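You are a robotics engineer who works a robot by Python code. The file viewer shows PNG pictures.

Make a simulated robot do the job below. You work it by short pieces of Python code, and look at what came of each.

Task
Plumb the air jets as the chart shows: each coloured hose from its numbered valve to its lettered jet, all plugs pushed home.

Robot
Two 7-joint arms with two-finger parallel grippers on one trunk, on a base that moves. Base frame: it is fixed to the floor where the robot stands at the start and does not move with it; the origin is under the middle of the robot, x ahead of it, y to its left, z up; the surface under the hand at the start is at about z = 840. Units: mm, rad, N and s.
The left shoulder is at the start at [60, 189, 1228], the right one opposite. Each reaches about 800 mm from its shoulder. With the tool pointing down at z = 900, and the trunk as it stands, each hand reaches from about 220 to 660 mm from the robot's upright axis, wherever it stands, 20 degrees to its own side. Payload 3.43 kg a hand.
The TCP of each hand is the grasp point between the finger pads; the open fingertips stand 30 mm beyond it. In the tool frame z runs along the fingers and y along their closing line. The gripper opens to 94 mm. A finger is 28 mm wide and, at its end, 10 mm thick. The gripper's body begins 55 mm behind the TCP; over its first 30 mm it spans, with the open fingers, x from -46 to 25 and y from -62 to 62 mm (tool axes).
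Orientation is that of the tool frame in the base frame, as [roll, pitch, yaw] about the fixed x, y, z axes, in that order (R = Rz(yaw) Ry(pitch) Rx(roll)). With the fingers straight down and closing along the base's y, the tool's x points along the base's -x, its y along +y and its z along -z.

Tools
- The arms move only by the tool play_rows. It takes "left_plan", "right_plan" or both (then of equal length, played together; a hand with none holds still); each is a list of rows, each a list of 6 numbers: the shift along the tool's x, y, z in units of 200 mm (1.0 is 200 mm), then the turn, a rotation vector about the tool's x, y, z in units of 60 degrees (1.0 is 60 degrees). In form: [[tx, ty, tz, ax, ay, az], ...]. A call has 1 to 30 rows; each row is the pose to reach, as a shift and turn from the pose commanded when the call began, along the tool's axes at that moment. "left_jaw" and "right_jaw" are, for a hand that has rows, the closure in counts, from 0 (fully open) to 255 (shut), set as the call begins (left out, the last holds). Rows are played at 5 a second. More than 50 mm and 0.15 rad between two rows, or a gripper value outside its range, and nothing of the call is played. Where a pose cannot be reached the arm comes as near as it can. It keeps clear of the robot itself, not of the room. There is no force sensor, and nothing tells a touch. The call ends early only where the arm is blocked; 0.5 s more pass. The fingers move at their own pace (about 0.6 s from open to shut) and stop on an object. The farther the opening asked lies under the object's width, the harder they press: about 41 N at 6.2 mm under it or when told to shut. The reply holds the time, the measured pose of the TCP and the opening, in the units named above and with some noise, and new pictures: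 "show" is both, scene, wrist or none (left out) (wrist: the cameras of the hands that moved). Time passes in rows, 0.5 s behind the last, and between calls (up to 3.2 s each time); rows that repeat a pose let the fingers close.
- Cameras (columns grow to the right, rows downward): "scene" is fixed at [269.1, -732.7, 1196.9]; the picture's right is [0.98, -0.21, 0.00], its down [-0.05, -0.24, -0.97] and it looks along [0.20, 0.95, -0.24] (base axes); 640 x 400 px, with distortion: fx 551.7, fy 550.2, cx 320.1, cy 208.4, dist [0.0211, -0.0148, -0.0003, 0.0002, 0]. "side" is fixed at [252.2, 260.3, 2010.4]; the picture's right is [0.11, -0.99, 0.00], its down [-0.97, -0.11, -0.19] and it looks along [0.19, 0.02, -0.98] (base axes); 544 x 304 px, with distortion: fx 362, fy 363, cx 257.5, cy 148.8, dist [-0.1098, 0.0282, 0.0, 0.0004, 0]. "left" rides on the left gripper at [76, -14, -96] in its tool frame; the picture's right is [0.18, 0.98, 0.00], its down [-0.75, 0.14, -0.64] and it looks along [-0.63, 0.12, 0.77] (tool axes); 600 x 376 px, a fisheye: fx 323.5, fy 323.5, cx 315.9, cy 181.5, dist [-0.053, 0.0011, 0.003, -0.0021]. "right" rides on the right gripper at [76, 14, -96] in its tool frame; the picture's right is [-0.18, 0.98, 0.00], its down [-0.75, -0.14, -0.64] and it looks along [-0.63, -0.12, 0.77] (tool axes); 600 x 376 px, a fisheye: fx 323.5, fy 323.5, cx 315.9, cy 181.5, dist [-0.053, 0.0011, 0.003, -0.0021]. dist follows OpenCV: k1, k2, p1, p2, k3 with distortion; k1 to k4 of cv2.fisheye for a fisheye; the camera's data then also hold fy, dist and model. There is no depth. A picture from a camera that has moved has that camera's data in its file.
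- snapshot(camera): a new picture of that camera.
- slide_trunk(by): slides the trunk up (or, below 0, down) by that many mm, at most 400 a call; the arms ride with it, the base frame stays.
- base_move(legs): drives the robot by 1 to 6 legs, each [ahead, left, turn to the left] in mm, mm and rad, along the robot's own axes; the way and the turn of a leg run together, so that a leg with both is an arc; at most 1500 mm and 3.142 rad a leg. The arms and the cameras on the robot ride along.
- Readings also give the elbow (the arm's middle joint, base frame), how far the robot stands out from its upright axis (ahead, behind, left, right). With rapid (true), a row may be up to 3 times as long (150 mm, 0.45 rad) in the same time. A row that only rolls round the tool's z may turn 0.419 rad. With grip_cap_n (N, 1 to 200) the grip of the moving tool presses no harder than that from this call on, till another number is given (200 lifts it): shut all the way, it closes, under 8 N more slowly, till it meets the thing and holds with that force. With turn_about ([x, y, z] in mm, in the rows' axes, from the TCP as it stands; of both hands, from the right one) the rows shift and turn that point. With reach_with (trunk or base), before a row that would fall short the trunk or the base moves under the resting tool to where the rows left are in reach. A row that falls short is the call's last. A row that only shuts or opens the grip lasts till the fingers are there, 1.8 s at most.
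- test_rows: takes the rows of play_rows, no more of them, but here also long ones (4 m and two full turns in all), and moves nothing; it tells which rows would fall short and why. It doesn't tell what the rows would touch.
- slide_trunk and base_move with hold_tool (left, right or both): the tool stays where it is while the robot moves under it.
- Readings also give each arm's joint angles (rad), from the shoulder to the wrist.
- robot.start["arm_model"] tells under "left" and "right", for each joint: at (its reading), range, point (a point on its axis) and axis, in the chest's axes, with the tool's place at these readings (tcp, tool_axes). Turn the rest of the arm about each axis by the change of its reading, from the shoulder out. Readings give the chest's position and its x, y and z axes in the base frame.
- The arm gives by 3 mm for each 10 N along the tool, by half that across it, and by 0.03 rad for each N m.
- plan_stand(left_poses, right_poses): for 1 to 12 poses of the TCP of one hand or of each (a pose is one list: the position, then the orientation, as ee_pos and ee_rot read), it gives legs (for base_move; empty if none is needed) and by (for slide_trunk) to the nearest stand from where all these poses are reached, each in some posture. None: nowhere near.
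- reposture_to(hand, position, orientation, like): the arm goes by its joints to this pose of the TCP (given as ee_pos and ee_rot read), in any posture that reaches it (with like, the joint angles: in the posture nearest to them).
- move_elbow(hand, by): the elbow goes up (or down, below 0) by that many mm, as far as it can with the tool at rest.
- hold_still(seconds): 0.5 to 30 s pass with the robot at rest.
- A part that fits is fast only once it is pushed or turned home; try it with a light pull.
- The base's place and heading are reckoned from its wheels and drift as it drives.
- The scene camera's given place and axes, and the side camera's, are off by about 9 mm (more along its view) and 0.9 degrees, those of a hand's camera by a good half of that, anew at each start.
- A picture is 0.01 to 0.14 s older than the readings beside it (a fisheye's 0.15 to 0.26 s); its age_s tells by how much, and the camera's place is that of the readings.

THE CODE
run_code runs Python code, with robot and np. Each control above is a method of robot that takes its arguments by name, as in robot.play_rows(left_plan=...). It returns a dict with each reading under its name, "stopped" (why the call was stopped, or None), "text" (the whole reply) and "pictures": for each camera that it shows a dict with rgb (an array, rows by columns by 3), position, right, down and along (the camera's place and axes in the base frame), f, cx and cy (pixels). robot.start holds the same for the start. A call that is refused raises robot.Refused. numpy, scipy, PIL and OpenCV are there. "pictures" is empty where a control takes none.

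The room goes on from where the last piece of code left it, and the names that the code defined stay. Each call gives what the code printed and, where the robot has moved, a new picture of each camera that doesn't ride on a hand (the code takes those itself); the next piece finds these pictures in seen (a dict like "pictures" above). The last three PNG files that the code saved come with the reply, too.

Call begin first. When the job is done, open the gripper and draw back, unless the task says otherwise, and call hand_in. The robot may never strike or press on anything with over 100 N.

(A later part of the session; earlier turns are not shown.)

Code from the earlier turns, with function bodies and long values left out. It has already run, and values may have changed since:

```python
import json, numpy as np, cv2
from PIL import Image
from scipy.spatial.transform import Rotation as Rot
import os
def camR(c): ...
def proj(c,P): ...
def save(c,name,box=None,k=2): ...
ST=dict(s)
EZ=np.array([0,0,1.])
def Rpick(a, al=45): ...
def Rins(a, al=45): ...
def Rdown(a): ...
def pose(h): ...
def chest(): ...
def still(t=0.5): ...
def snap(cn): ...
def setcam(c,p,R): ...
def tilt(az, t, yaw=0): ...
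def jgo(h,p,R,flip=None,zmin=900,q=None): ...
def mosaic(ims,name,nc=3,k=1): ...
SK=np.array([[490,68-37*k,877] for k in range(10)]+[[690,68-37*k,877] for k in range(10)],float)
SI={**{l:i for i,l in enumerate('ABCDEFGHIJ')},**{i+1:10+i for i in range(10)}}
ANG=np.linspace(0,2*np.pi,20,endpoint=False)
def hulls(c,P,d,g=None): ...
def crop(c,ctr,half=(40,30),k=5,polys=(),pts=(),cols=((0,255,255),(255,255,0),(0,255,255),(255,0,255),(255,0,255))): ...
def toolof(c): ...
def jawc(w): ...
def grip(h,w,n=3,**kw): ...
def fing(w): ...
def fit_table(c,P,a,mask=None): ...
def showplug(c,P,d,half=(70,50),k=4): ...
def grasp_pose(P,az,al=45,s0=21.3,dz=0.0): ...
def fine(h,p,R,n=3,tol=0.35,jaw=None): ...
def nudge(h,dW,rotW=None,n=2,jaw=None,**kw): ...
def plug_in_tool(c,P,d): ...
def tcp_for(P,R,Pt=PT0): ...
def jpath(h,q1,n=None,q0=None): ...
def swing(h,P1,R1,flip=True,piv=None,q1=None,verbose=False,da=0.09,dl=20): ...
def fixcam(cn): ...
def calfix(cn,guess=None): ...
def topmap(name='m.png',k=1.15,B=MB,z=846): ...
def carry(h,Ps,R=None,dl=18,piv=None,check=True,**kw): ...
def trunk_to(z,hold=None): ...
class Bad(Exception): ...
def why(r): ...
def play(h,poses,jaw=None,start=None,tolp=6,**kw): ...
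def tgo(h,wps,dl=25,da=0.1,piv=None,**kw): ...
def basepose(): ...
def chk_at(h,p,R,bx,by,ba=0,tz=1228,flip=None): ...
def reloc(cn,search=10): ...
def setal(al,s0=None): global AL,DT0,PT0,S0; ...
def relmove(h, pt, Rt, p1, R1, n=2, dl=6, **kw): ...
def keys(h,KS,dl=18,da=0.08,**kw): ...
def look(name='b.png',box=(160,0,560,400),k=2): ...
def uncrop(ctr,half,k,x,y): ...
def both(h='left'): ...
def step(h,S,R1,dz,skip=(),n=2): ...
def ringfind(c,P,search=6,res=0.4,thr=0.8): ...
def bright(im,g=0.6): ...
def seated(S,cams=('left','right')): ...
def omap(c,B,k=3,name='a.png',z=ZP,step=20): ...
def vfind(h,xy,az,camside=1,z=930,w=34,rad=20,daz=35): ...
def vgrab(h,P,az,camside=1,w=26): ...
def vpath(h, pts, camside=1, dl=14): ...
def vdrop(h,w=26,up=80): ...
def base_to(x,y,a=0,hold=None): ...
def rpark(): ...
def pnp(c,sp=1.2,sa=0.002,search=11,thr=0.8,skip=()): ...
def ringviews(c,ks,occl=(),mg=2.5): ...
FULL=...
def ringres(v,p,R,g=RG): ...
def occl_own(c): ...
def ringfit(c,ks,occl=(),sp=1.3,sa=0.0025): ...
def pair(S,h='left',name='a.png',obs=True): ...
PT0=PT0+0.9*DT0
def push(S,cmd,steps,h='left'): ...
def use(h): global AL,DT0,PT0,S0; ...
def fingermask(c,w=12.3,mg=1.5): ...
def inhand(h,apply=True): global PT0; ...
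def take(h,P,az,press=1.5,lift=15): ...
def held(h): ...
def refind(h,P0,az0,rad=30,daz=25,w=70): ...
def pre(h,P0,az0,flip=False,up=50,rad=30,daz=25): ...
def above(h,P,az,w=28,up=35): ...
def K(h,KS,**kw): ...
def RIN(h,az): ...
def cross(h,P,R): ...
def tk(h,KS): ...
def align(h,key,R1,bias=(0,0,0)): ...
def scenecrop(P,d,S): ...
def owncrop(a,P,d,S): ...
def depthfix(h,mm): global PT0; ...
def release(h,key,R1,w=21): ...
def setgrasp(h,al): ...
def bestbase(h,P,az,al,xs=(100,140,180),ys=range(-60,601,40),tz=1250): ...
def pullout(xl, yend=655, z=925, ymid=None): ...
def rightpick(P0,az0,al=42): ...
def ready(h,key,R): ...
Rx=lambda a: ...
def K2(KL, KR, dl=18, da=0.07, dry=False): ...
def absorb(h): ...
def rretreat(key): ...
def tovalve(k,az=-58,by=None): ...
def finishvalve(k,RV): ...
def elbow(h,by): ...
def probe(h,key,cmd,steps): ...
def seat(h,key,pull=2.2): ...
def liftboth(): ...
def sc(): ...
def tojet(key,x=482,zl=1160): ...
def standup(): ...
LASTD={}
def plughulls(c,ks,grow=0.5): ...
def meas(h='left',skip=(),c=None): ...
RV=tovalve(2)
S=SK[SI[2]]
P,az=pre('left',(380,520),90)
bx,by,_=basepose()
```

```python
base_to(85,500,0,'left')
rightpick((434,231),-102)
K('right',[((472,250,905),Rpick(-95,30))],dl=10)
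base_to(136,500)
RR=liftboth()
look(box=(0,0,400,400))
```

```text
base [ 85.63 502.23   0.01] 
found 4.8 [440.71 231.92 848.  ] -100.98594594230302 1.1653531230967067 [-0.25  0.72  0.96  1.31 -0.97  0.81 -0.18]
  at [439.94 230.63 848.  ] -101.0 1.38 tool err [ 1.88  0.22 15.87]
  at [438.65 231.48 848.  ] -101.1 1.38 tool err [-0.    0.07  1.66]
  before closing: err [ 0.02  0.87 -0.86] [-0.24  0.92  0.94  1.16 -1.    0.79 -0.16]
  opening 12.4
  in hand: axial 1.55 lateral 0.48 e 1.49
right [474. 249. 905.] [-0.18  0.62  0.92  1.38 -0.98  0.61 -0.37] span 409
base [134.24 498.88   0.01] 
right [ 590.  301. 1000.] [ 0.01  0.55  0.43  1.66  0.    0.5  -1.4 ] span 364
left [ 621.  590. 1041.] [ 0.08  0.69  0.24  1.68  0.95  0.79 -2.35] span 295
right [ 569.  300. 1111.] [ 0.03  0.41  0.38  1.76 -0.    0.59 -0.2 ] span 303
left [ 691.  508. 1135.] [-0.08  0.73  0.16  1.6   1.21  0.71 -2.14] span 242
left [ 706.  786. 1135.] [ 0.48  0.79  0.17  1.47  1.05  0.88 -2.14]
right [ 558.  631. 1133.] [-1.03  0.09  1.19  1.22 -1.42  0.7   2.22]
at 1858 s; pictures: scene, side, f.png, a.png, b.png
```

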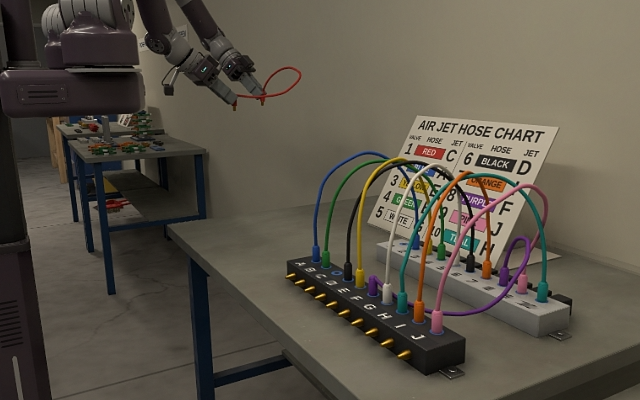

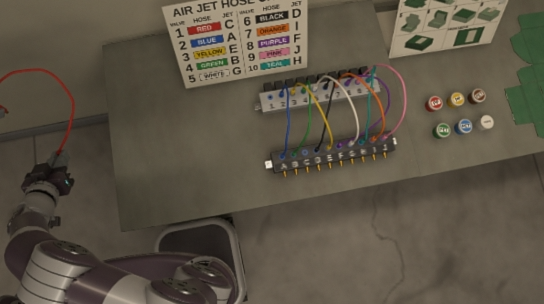

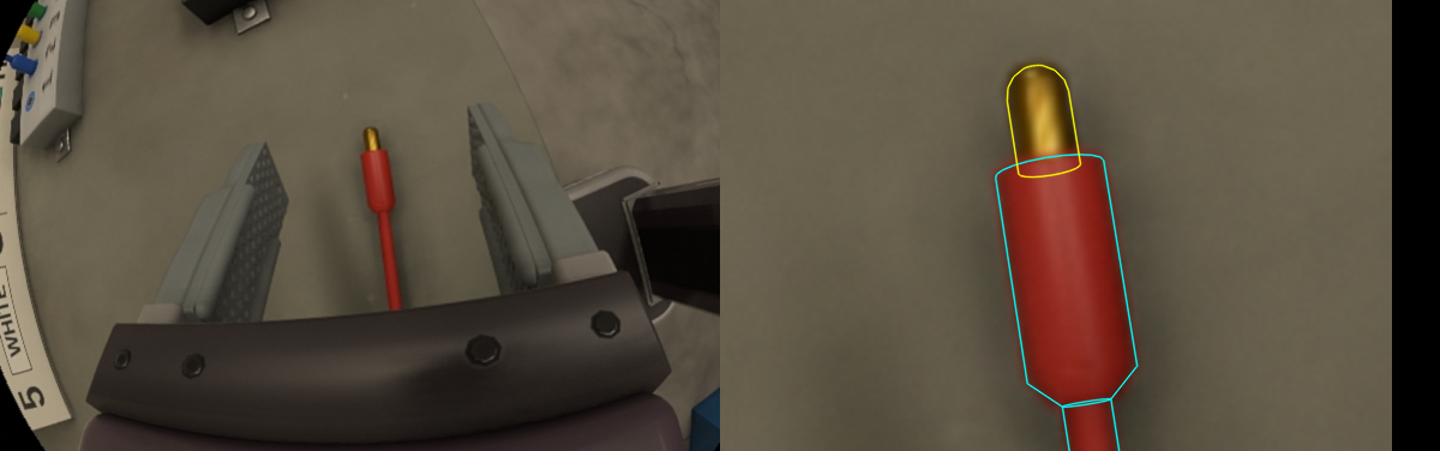

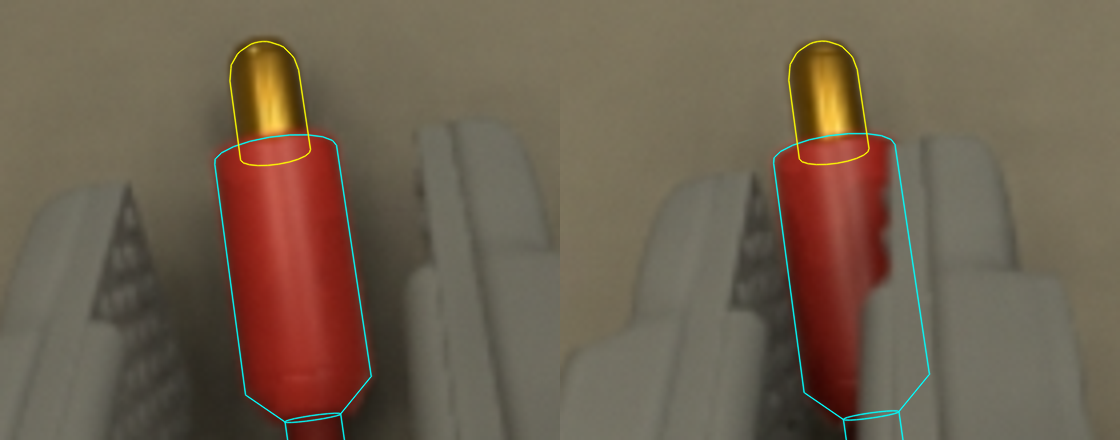

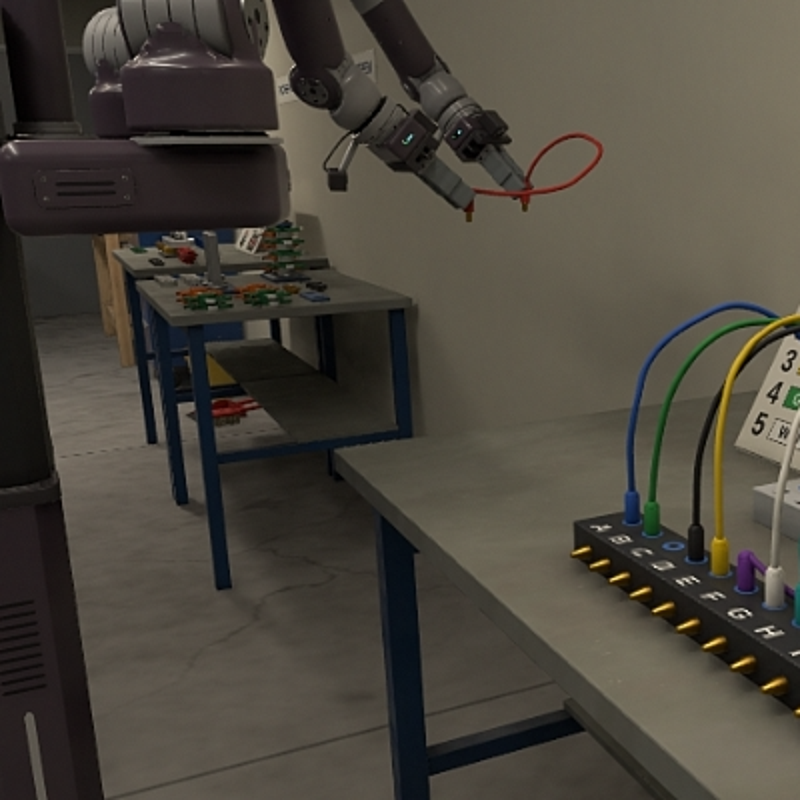

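```python
standup()
```

```text
left [ 699.  783. 1134.] [ 0.54  0.79  0.23  1.5   1.22  0.94 -2.34] span 207
right [561. 637. 941.] [-1.04  0.62  1.35  0.71 -1.63  0.7   2.51] span 279
left [ 701.  784. 1135.] [ 0.5   0.72  0.19  1.5   1.09  0.92 -2.17] span 282
right [ 560.  641. 1029.] [-1.04  0.31  1.33  0.93 -1.49  0.71  2.33] span 227
right [ 559.  639. 1135.] [-1.04  0.1   1.21  1.14 -1.35  0.72  2.15] span 203
at 1872 s; pictures: scene, side, a.png
```

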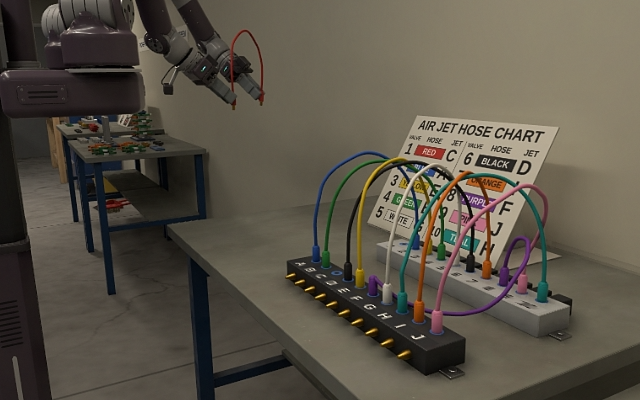

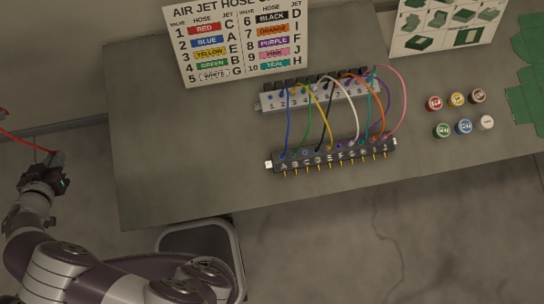

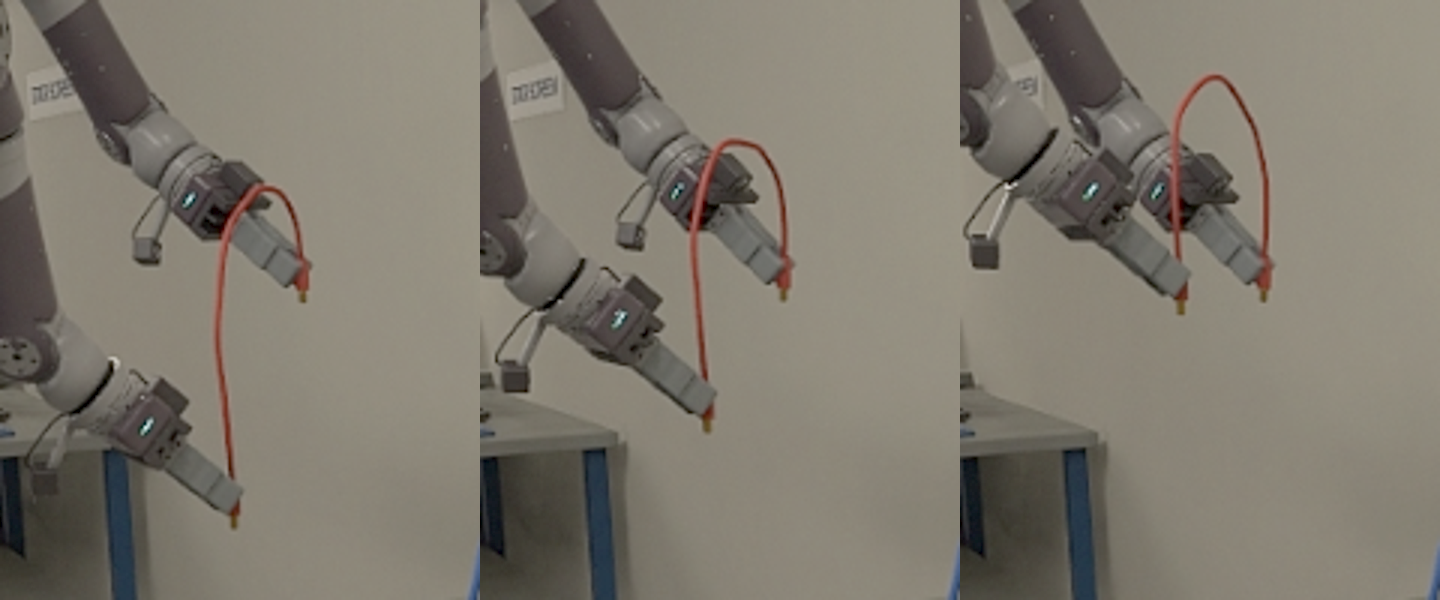

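```python
def ringshow(a,ks,name='b.png'):
    A=np.c_[np.cos(ANG),np.sin(ANG),0*ANG]
    im=crop(a,(300,95),(200,90),4,[proj(a,SK[k]+A*9.5) for k in ks],cols=((255,255,0),));Image.fromarray(bright(im,.75)).save(name)
LASTD.pop('right',None)
try: a=tojet('C',466,1160)
except Bad as e:
    print(e);a=meas('right')[0]
print(a['d'],a.get('rad'));ringshow(a,range(6));look('a.png')
```

```text
base [  63.37 -159.94    0.01] 
right [ 465.   -7. 1132.] [-1.1   0.09  1.23  1.14 -1.34  0.75  2.19] span 212
left [ 631.  149. 1157.] [ 0.53  0.79  0.14  1.44  1.03  0.95 -2.13] span 227
right [466.  -6. 928.] [-1.1   0.46  1.36  0.83 -1.52  0.73  2.45] span 274
above C [-24.3   -1.7   51.13] 5 0.36543792876285147
[-0.28 -1.39  2.15 -0.    0.01 -0.  ] [4.79 9.79]
at 1884 s; pictures: scene, side, b.png, a.png
```

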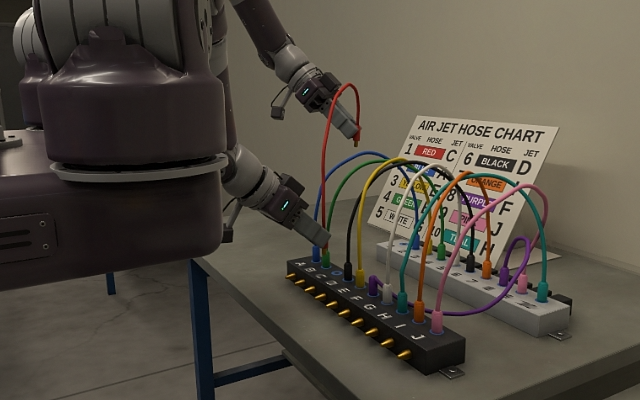

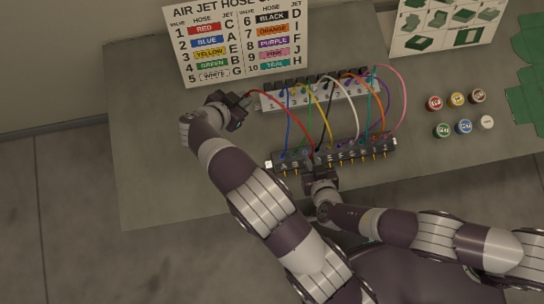

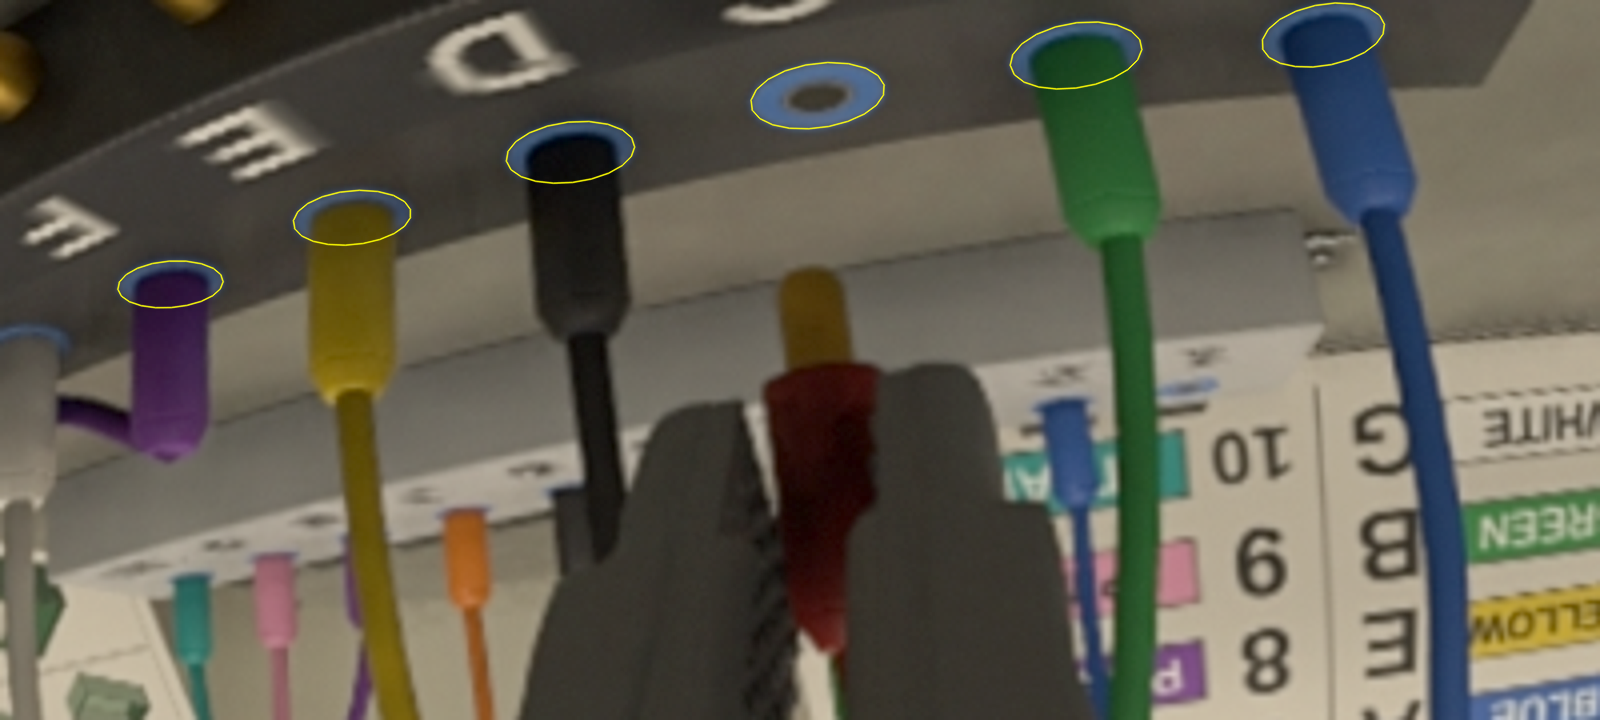

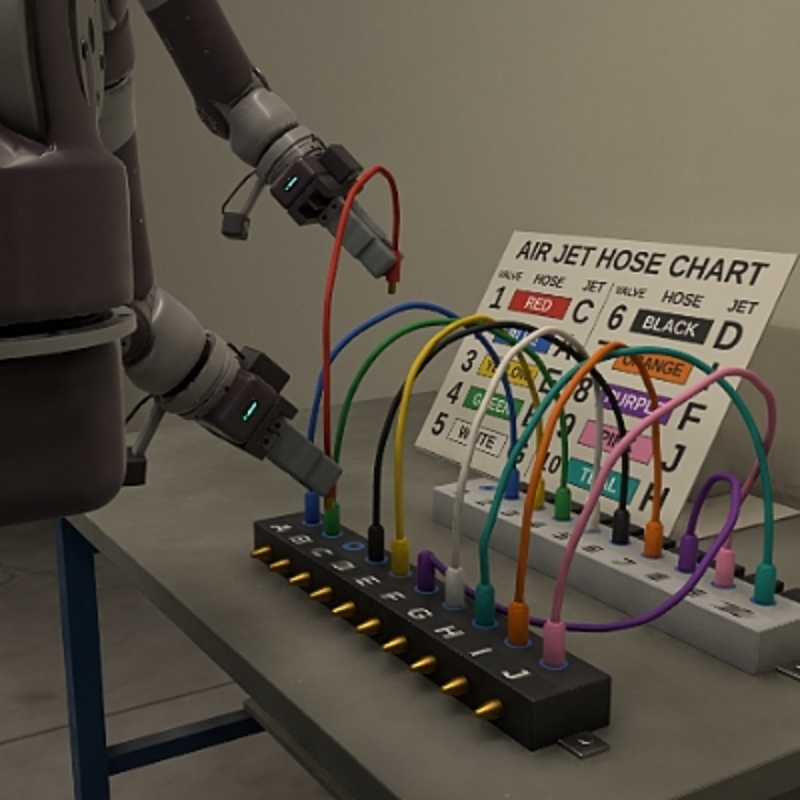

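```python
S=SK[SI['C']]
absorb('right');LASTD['right'][:2]=0
K('right',[(S+[-12,0,42],RR),(S+[0,0,38],RR)],dl=8);still(.5)
K('left',[((628,145,1072),tilt(-50,47))]) if held('left')[2]>1075 else None
ready('right','C',RR)
```

```text
absorb [-0.22 -1.55  2.43]
right [491.  -5. 915.] [-1.04  0.55  1.32  0.76 -1.57  0.69  2.42] span 266
left [ 628.  146. 1073.] [ 0.53  0.78  0.17  1.47  1.1   0.94 -2.2 ] span 258
  in hand: axial -0.17 lateral 0.26 e 0.92
  dz 24.0 -> [-0.35  0.75 24.63] tilt [-0.29 -0.17] n 6 e 0.42
  dz 19.0 -> [-0.02  0.08 19.69] tilt [0.04 0.22] n 6 e 0.44
  dz 16.5 -> [-1.   -0.36 15.55] tilt [0.74 0.01] n 6 e 0.48
  dz 16.5 -> [ 1.23  0.03 17.19] tilt [-0.17 -0.03] n 6 e 0.46
  dz 16.5 -> [-0.54  0.13 16.87] tilt [ 0.32 -0.01] n 6 e 0.44
at 1899 s; pictures: scene, side, a.png
```

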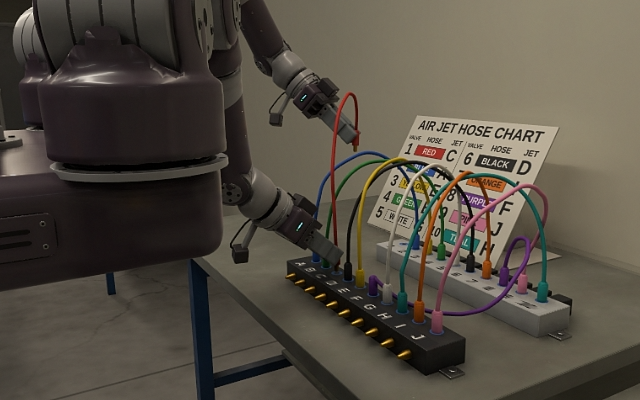

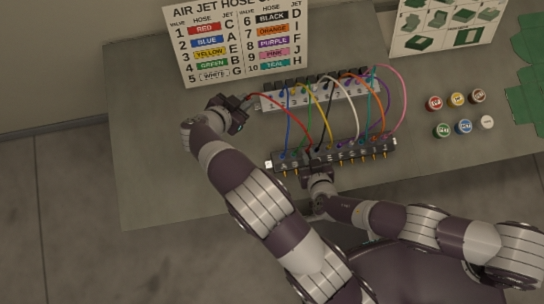

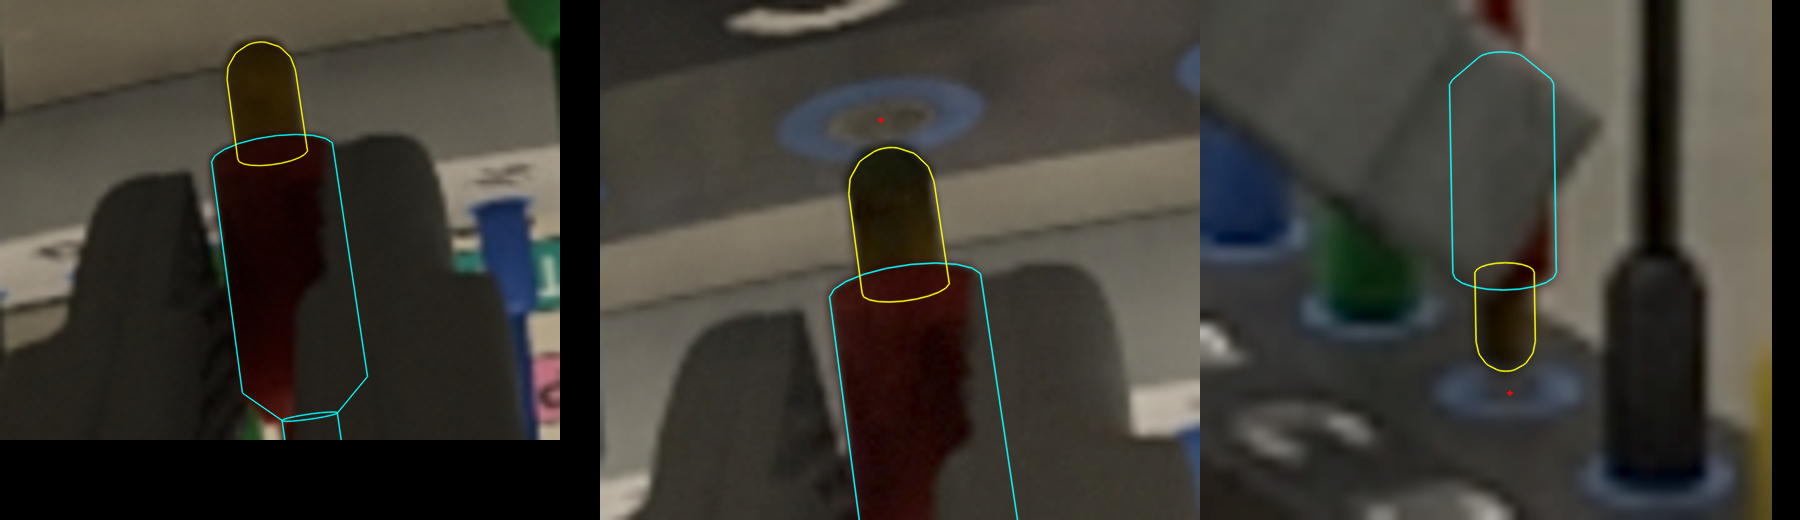

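```python
NOPNP=False
def meas(h='left',skip=(),c=None):
    a=snap(h) if c is None else c
    if NOPNP: a['d']=None;a['n']=0
    else: pnp(a,skip=skip)
    if a.get('d') is None and h in LASTD:
        d=LASTD[h];a['d']=d.copy();setcam(a,a['position']+d[:3],Rot.from_rotvec(d[3:6]).as_matrix()@camR(a))
    ks=[k for k in range(20) if k not in skip and np.linalg.norm(SK[k]-a['position'])<(210 if k in FULL else 260) and (SK[k]-a['position'])@a['along']>30 and (a['position'][2]-877)/np.linalg.norm(SK[k]-a['position'])>0.13]
    fl=[k for k in FULL if np.linalg.norm(SK[k]-a['position'])<260 and (SK[k]-a['position'])@a['along']>20]
    if ks: ringfit(a,ks,occl_own(a)+plughulls(a,fl))
    if a.get('d') is not None: LASTD[h]=a['d'].copy()
    p,R=toolof(a);return a,p,R,p+R@PT0
def release(h,key,R1,w=21):
    use(h);S=SK[SI[key]];grip(h,w,2);FULL.add(SI[key]);p,R=pose(h);tgo(h,[(p-R[:,2]*28+[0,0,4],R)],dl=10);still(.5)
    c=meas(h)[0]
    return bright(crop(c,proj(c,S+[0,0,12])[0],(60,52),5,hulls(c,S,-EZ)[:1],proj(c,S)))
NOPNP=True
use('right');a,p,R,P=meas('right');print(P-S)
relmove('right',p,R,S+[0.2,0,15.5]-RR@PT0,RR,dl=4);a,p,R,P=meas('right');print(P-S)
if np.hypot(*(P-S)[:2])<1.1 and seat('right','C'):
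    im=release('right','C',RR,19);mosaic([im,bright(crop(snap('scene'),(350,255),(80,60),5),.8)],'a.png',2)
```

```text
[-0.75 -0.12 16.85]
[ 0.02  0.03 15.07]
   11.5:[0.2, 0.3, 11.4] 8.5:[0.1, 0.2, 10.2] 6.0:[0.2, 0.1, 7.1] 2.0:[0.1, 0.1, 5.5] -2.0:[0.1, 0.1, 0.2] -5.0:[0.0, 0.3, 0.2] -7.5:[0.2, 0.2, 0.3] 0.0:[0.1, 0.2, 0.2] 2.2:[0.2, 0.2, 0.2] -7.5:[0.0, 0.2, 0.2] -1.5:[-0.0, 0.3, 0.2]
  seated at 0.33, in pull 0.16, end 0.18 HOLDS
at 1930 s; pictures: scene, side, a.png
```

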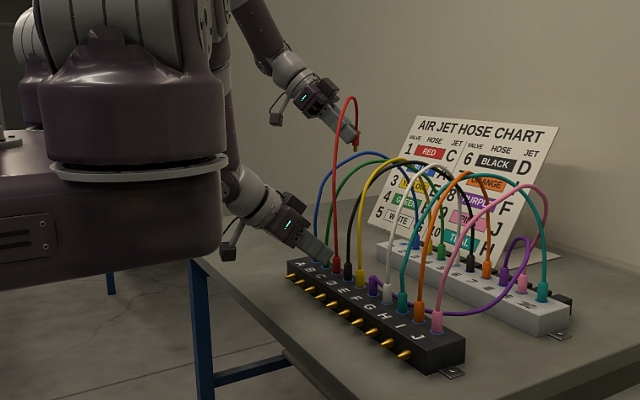

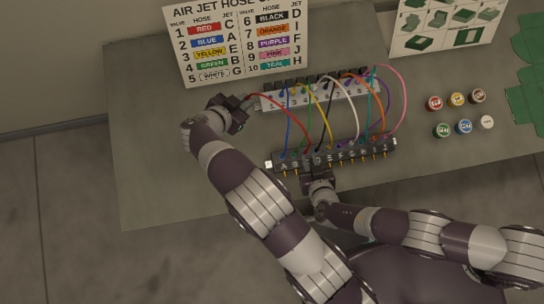

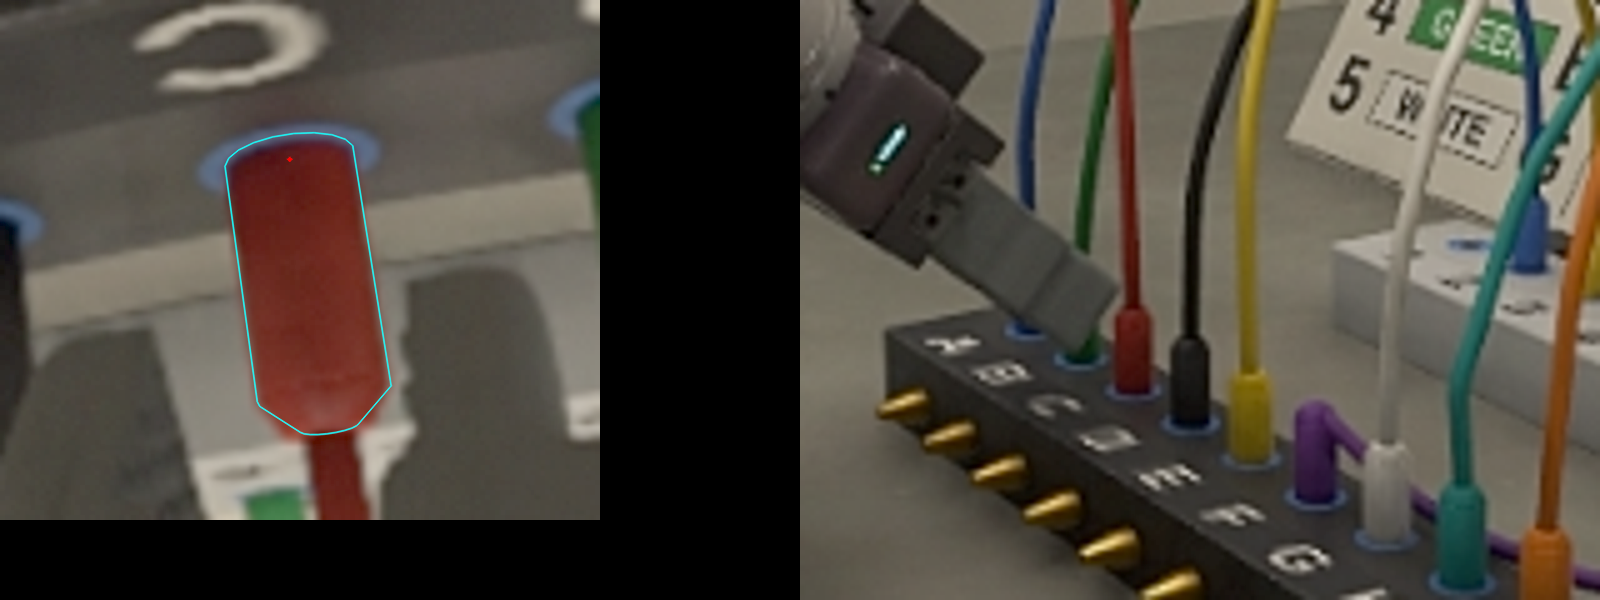

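```python
NOPNP=False;LASTD.pop('left',None)
trunk_to(1260,'both')
rretreat('C')
RV=tovalve(1)
a=meas('left')[0];print(a['d'],a['n'],a['rad']);ringshow(a,range(10,14))
absorb('left')
ready('left',1,RV)
look('c.png')
```

```text
right [ 395.  -25. 1128.] [-0.83  0.31  0.46  1.42 -0.    0.95  0.85] span 293
base [142.43 129.87   0.02] 
left [689.  70. 918.] [-0.26  0.92  0.69  1.19  2.07  0.63 -2.74] span 487
above 1 [-1.48  5.47 40.79] 2 0.217999577741952
[-1.21  1.27  0.06 -0.   -0.    0.  ] 2 [5.26 9.1 ]
  in hand: axial -0.37 lateral 0.15 e 1.12
  dz 24.0 -> [ 0.24 -0.96 24.76] tilt [ 0.05 -0.07] n 2 e 0.30
  dz 19.0 -> [ 0.4   0.41 20.71] tilt [-0.08  0.05] n 2 e 0.32
  dz 16.5 -> [-0.07  0.69 17.02] tilt [-0.06  0.06] n 2 e 0.40
  dz 16.5 -> [ 0.1   0.31 13.8 ] tilt [-0.14  0.15] n 3 e 0.40
  dz 16.5 -> [-0.07 -0.11 15.93] tilt [ 0.2  -0.04] n 2 e 0.39
at 1960 s; pictures: scene, side, b.png, a.png, c.png
```

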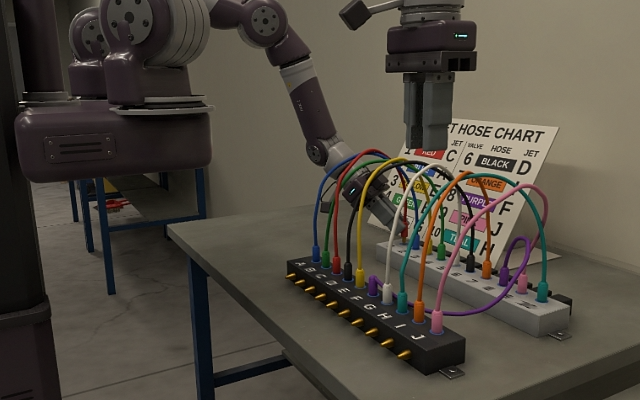

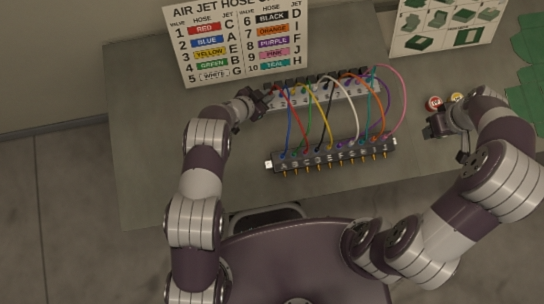

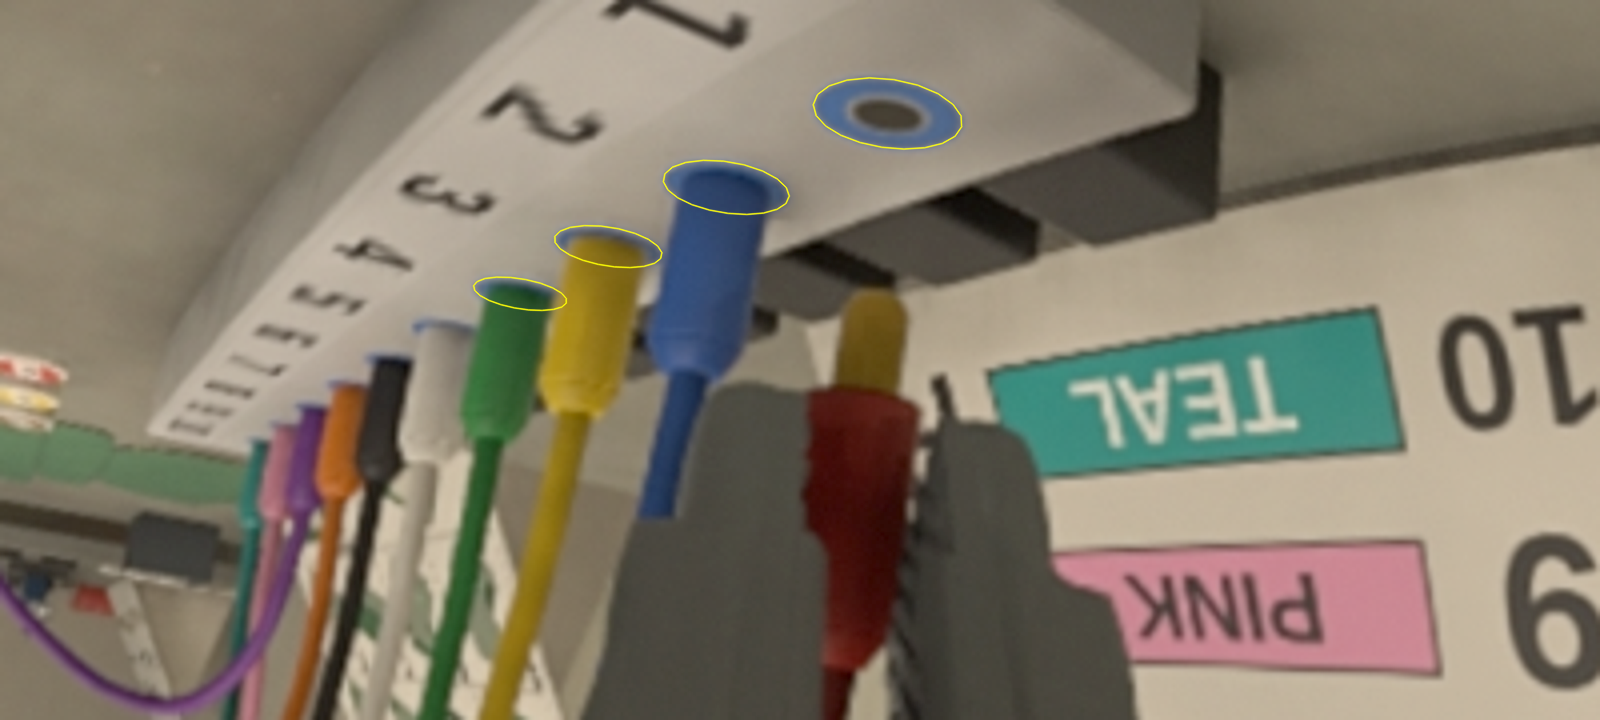

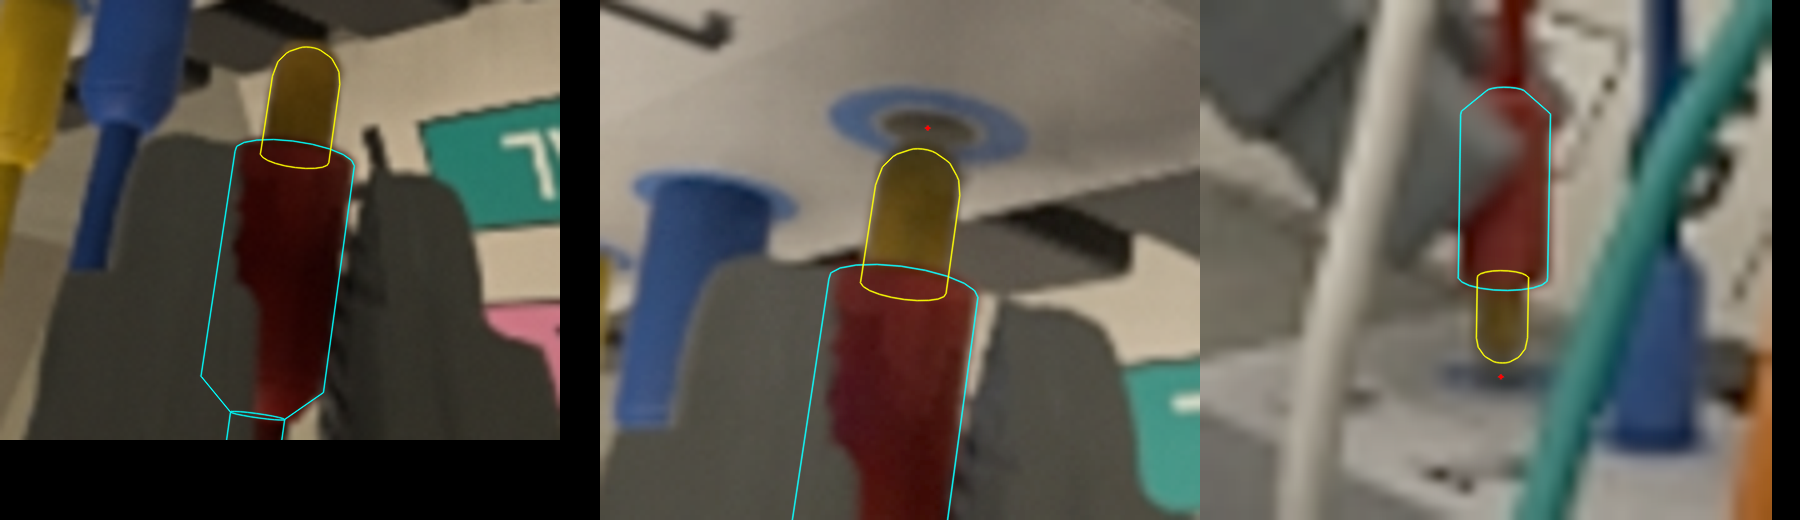

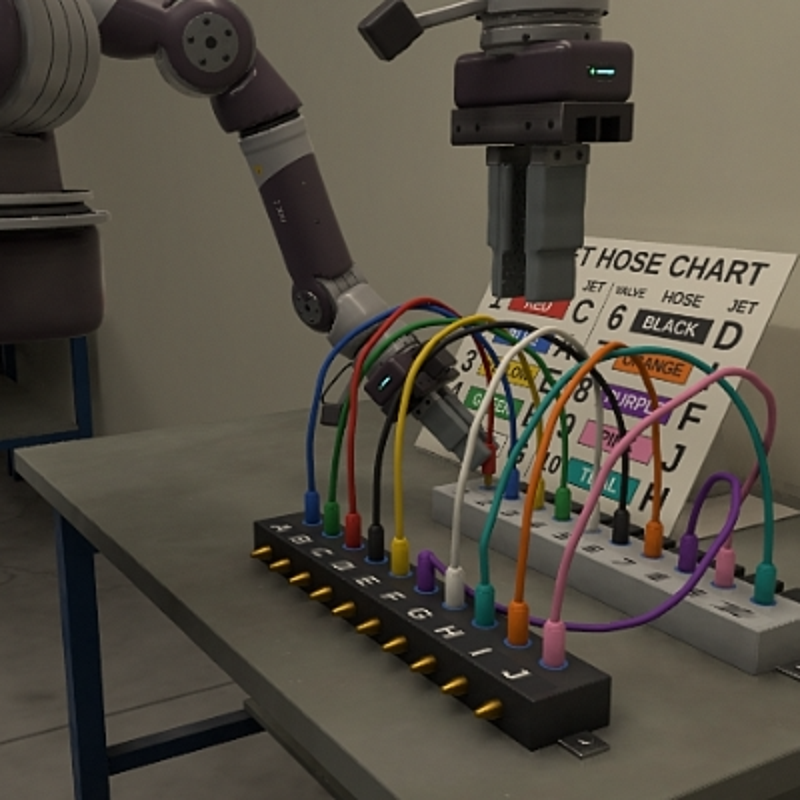

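```python
NOPNP=True
finishvalve(1,RV)
```

```text
11.5:[0.2, -0.2, 12.5] 8.5:[-0.1, -0.0, 10.9] 6.0:[-0.3, 0.5, 9.2] 2.0:[-0.2, 0.3, 6.7] -2.0:[-0.5, 0.6, 5.2] -5.0:[1.1, -1.3, 0.8] -7.5:[7.7, -1.9, 0.2] -9.5:[3.9, -3.0, -0.6] -11.5:[1.3, -2.4, -0.6] 0.0:[-1.0, -1.9, 0.1] 2.2:[-1.2, -1.8, -0.2] -7.5:[-1.3, -3.6, -1.0] -1.5:[1.0, -3.7, -0.7]
  seated at -0.62, in pull -0.16, end -0.66 HOLDS
at 1976 s; pictures: scene, side, a.png
```

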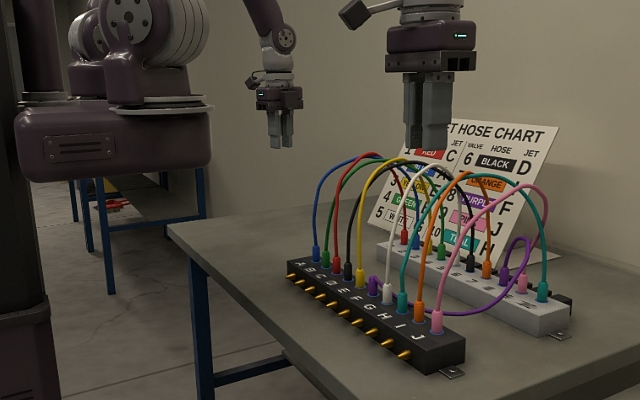

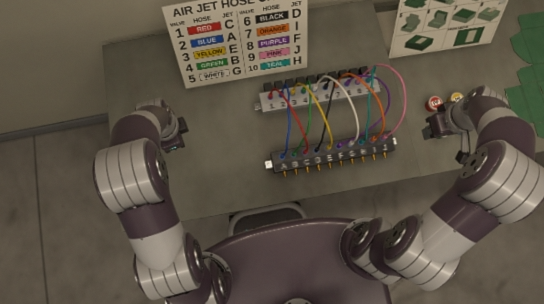

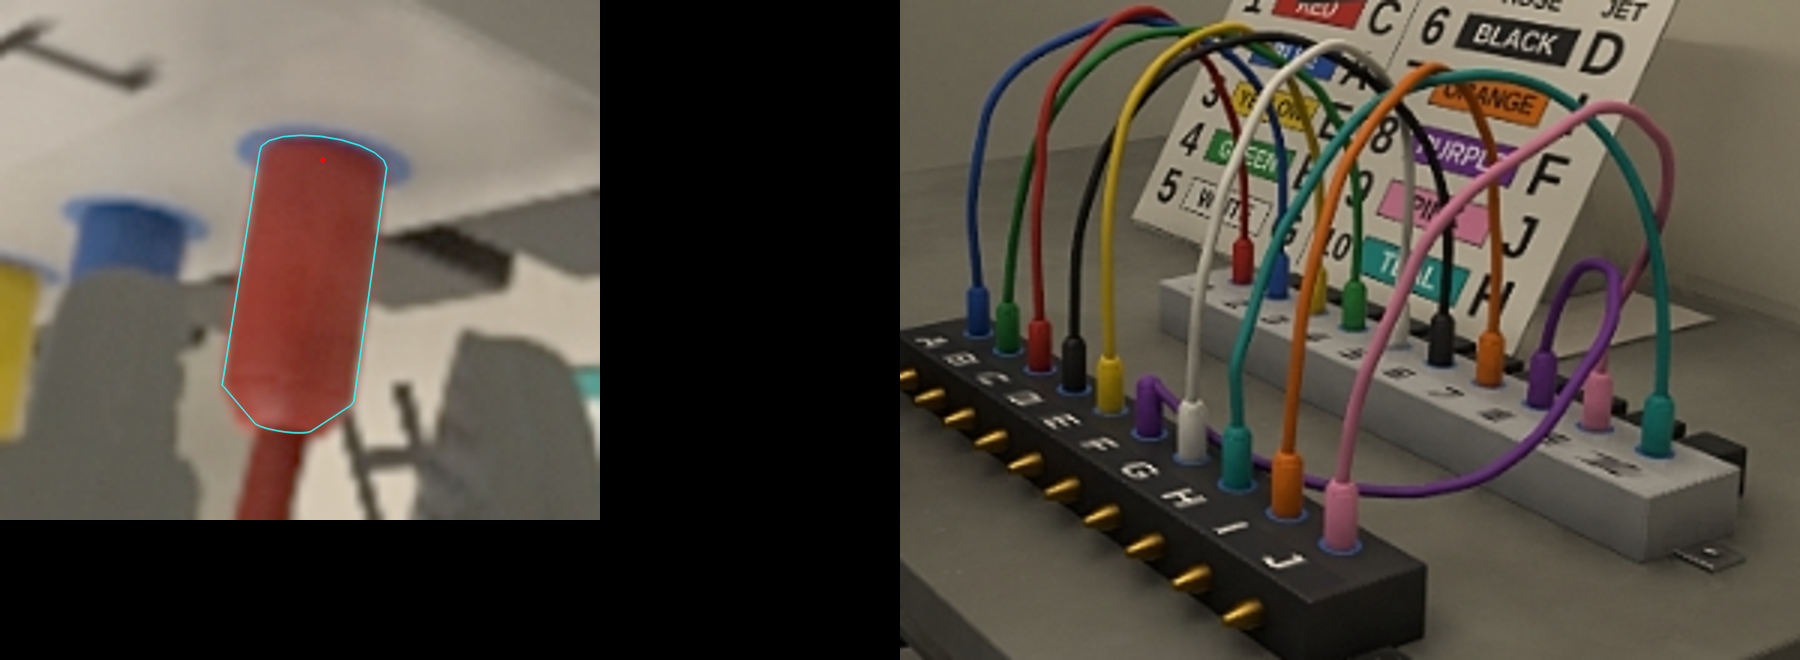

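```python
base_to(40,-130)
grip('right',90,2);grip('left',90,2)
use('right');RR=Rins(0,42)
x,y,a_=basepose()
tgo('right',[((x+320,y+60,1110),Rdown(180))],dl=30)
K('right',[((400,0,1020),Rins(0,65)),((415,0,905),RR)],dl=15);still(.6)
J=[snap('right')]
for dy in(-110,-110):
    x,y,a_=basepose();base_to(40,y+dy);J.append(snap('right'))
mosaic([bright(crop(c,(300,125),(250,70),3),.7) for c in J],'a.png',1)
```

```text
base [  40.84 -131.54    0.02] 
STOPPED: stopped in row 16 (right hand): the arm was blocked (arm near the robot's body); the commanded pose is now the measured one
Traceback (most recent call last):
  File "code83", line 3, in K
    use(h);r=keys(h,KS,**kw);print(h,held(h).round(),qs(h),'span %.0f'%np.linalg.norm(held('left')-held('right')))
             ~~~~^^^^^^^^^^^
  File "code38", line 3, in keys
    wp=[(np.array(P,float)-R@PT0,R) for P,R in KS];return tgo(h,wp,dl,da,PT0,**kw)
                                                          ~~~^^^^^^^^^^^^^^^^^^^^^
  File "code33", line 17, in tgo
    return play(h,path(h,wps,dl,da,piv),**kw)
  File "code33", line 12, in play
    if r.get('stopped') or e>tolp or ea>0.06: raise Bad('off %.1f %.3f q=%s %s'%(e,ea,qs(h),why(r)))
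                                              ^^^^^^^^^^^^^^^^^^^^^^^^^^^^^^^^^^^^^^^^^^^^^^^^^^^^^^
Bad: off 31.1 0.094 q=[-1.11  0.44  1.36  0.96 -1.54  0.66  2.55] right hand out of reach, approached as far as the arm can: row 16 (row 16: the arm would meet the robot's body; short by 5.0 mm and 0.017 rad) | stopped in row 16 (right hand): the arm was blocked (arm near the robot's body); the commanded pose is now the measured one
at 1991 s; pictures: scene, side
```

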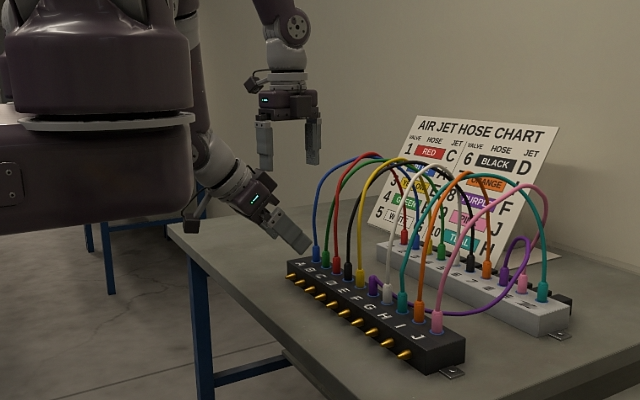

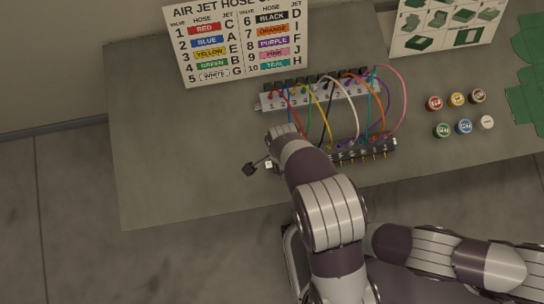

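```python
print(pose('left')[0],pose('right')[0],held('right'),chest()[0],ST['right_elbow'])
p,R=pose('left');tgo('left',[(p+[-15,40,20],R),((400,260,1150),R)],dl=20)
use('right');H=held('right')
K('right',[((432,H[1],H[2]+4),RR)],dl=6)
base_to(5,-135,0,'right')
K('right',[((425,0,908),RR)],dl=10);still(.6)
J=[snap('right')];print(pose('left')[0])
save(J[0],'a.png',k=2)
```

```text
[ 458.16   93.06 1079.38] [392.23  -1.88 969.38] [413.46  -1.31 933.88] [  41.85 -128.09 1281.98] [226.1, -64.6, 1356.1]
right [432.   0. 937.] [-1.11  0.47  1.4   0.89 -1.64  0.74  2.61] span 320
base [   4.66 -133.07    0.01] 
right [425.   1. 908.] [-1.04  0.64  1.35  0.75 -1.68  0.71  2.59] span 338
[ 363.03  257.59 1149.08]
at 2000 s; pictures: scene, side, a.png
```

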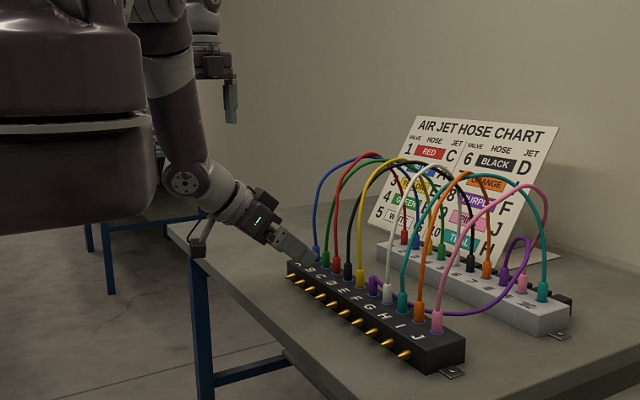

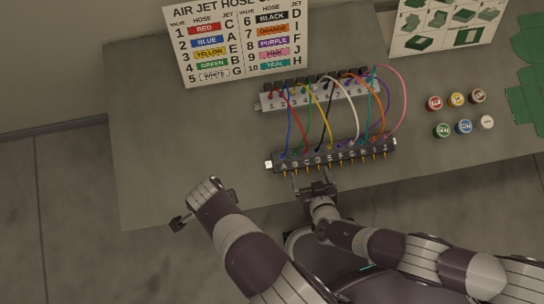

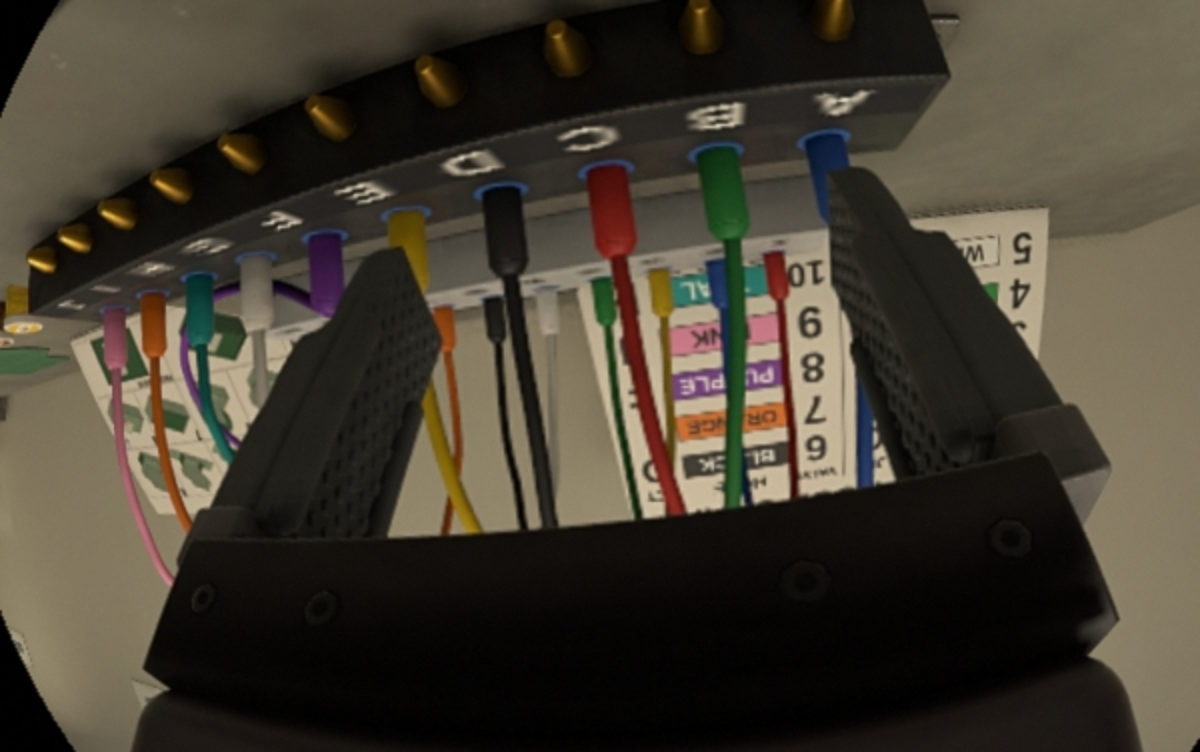

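```python
for dy in(-108,-108):
    x,y,a_=basepose();base_to(5,y+dy);J.append(snap('right'))
mosaic([bright(crop(c,(300,125),(200,65),4),.7) for c in J],'a.png',1)
```

```text
base [   4.68 -241.2     0.02] 
base [   8.15 -342.84   -0.  ]
at 2006 s; pictures: scene, side, a.png
```

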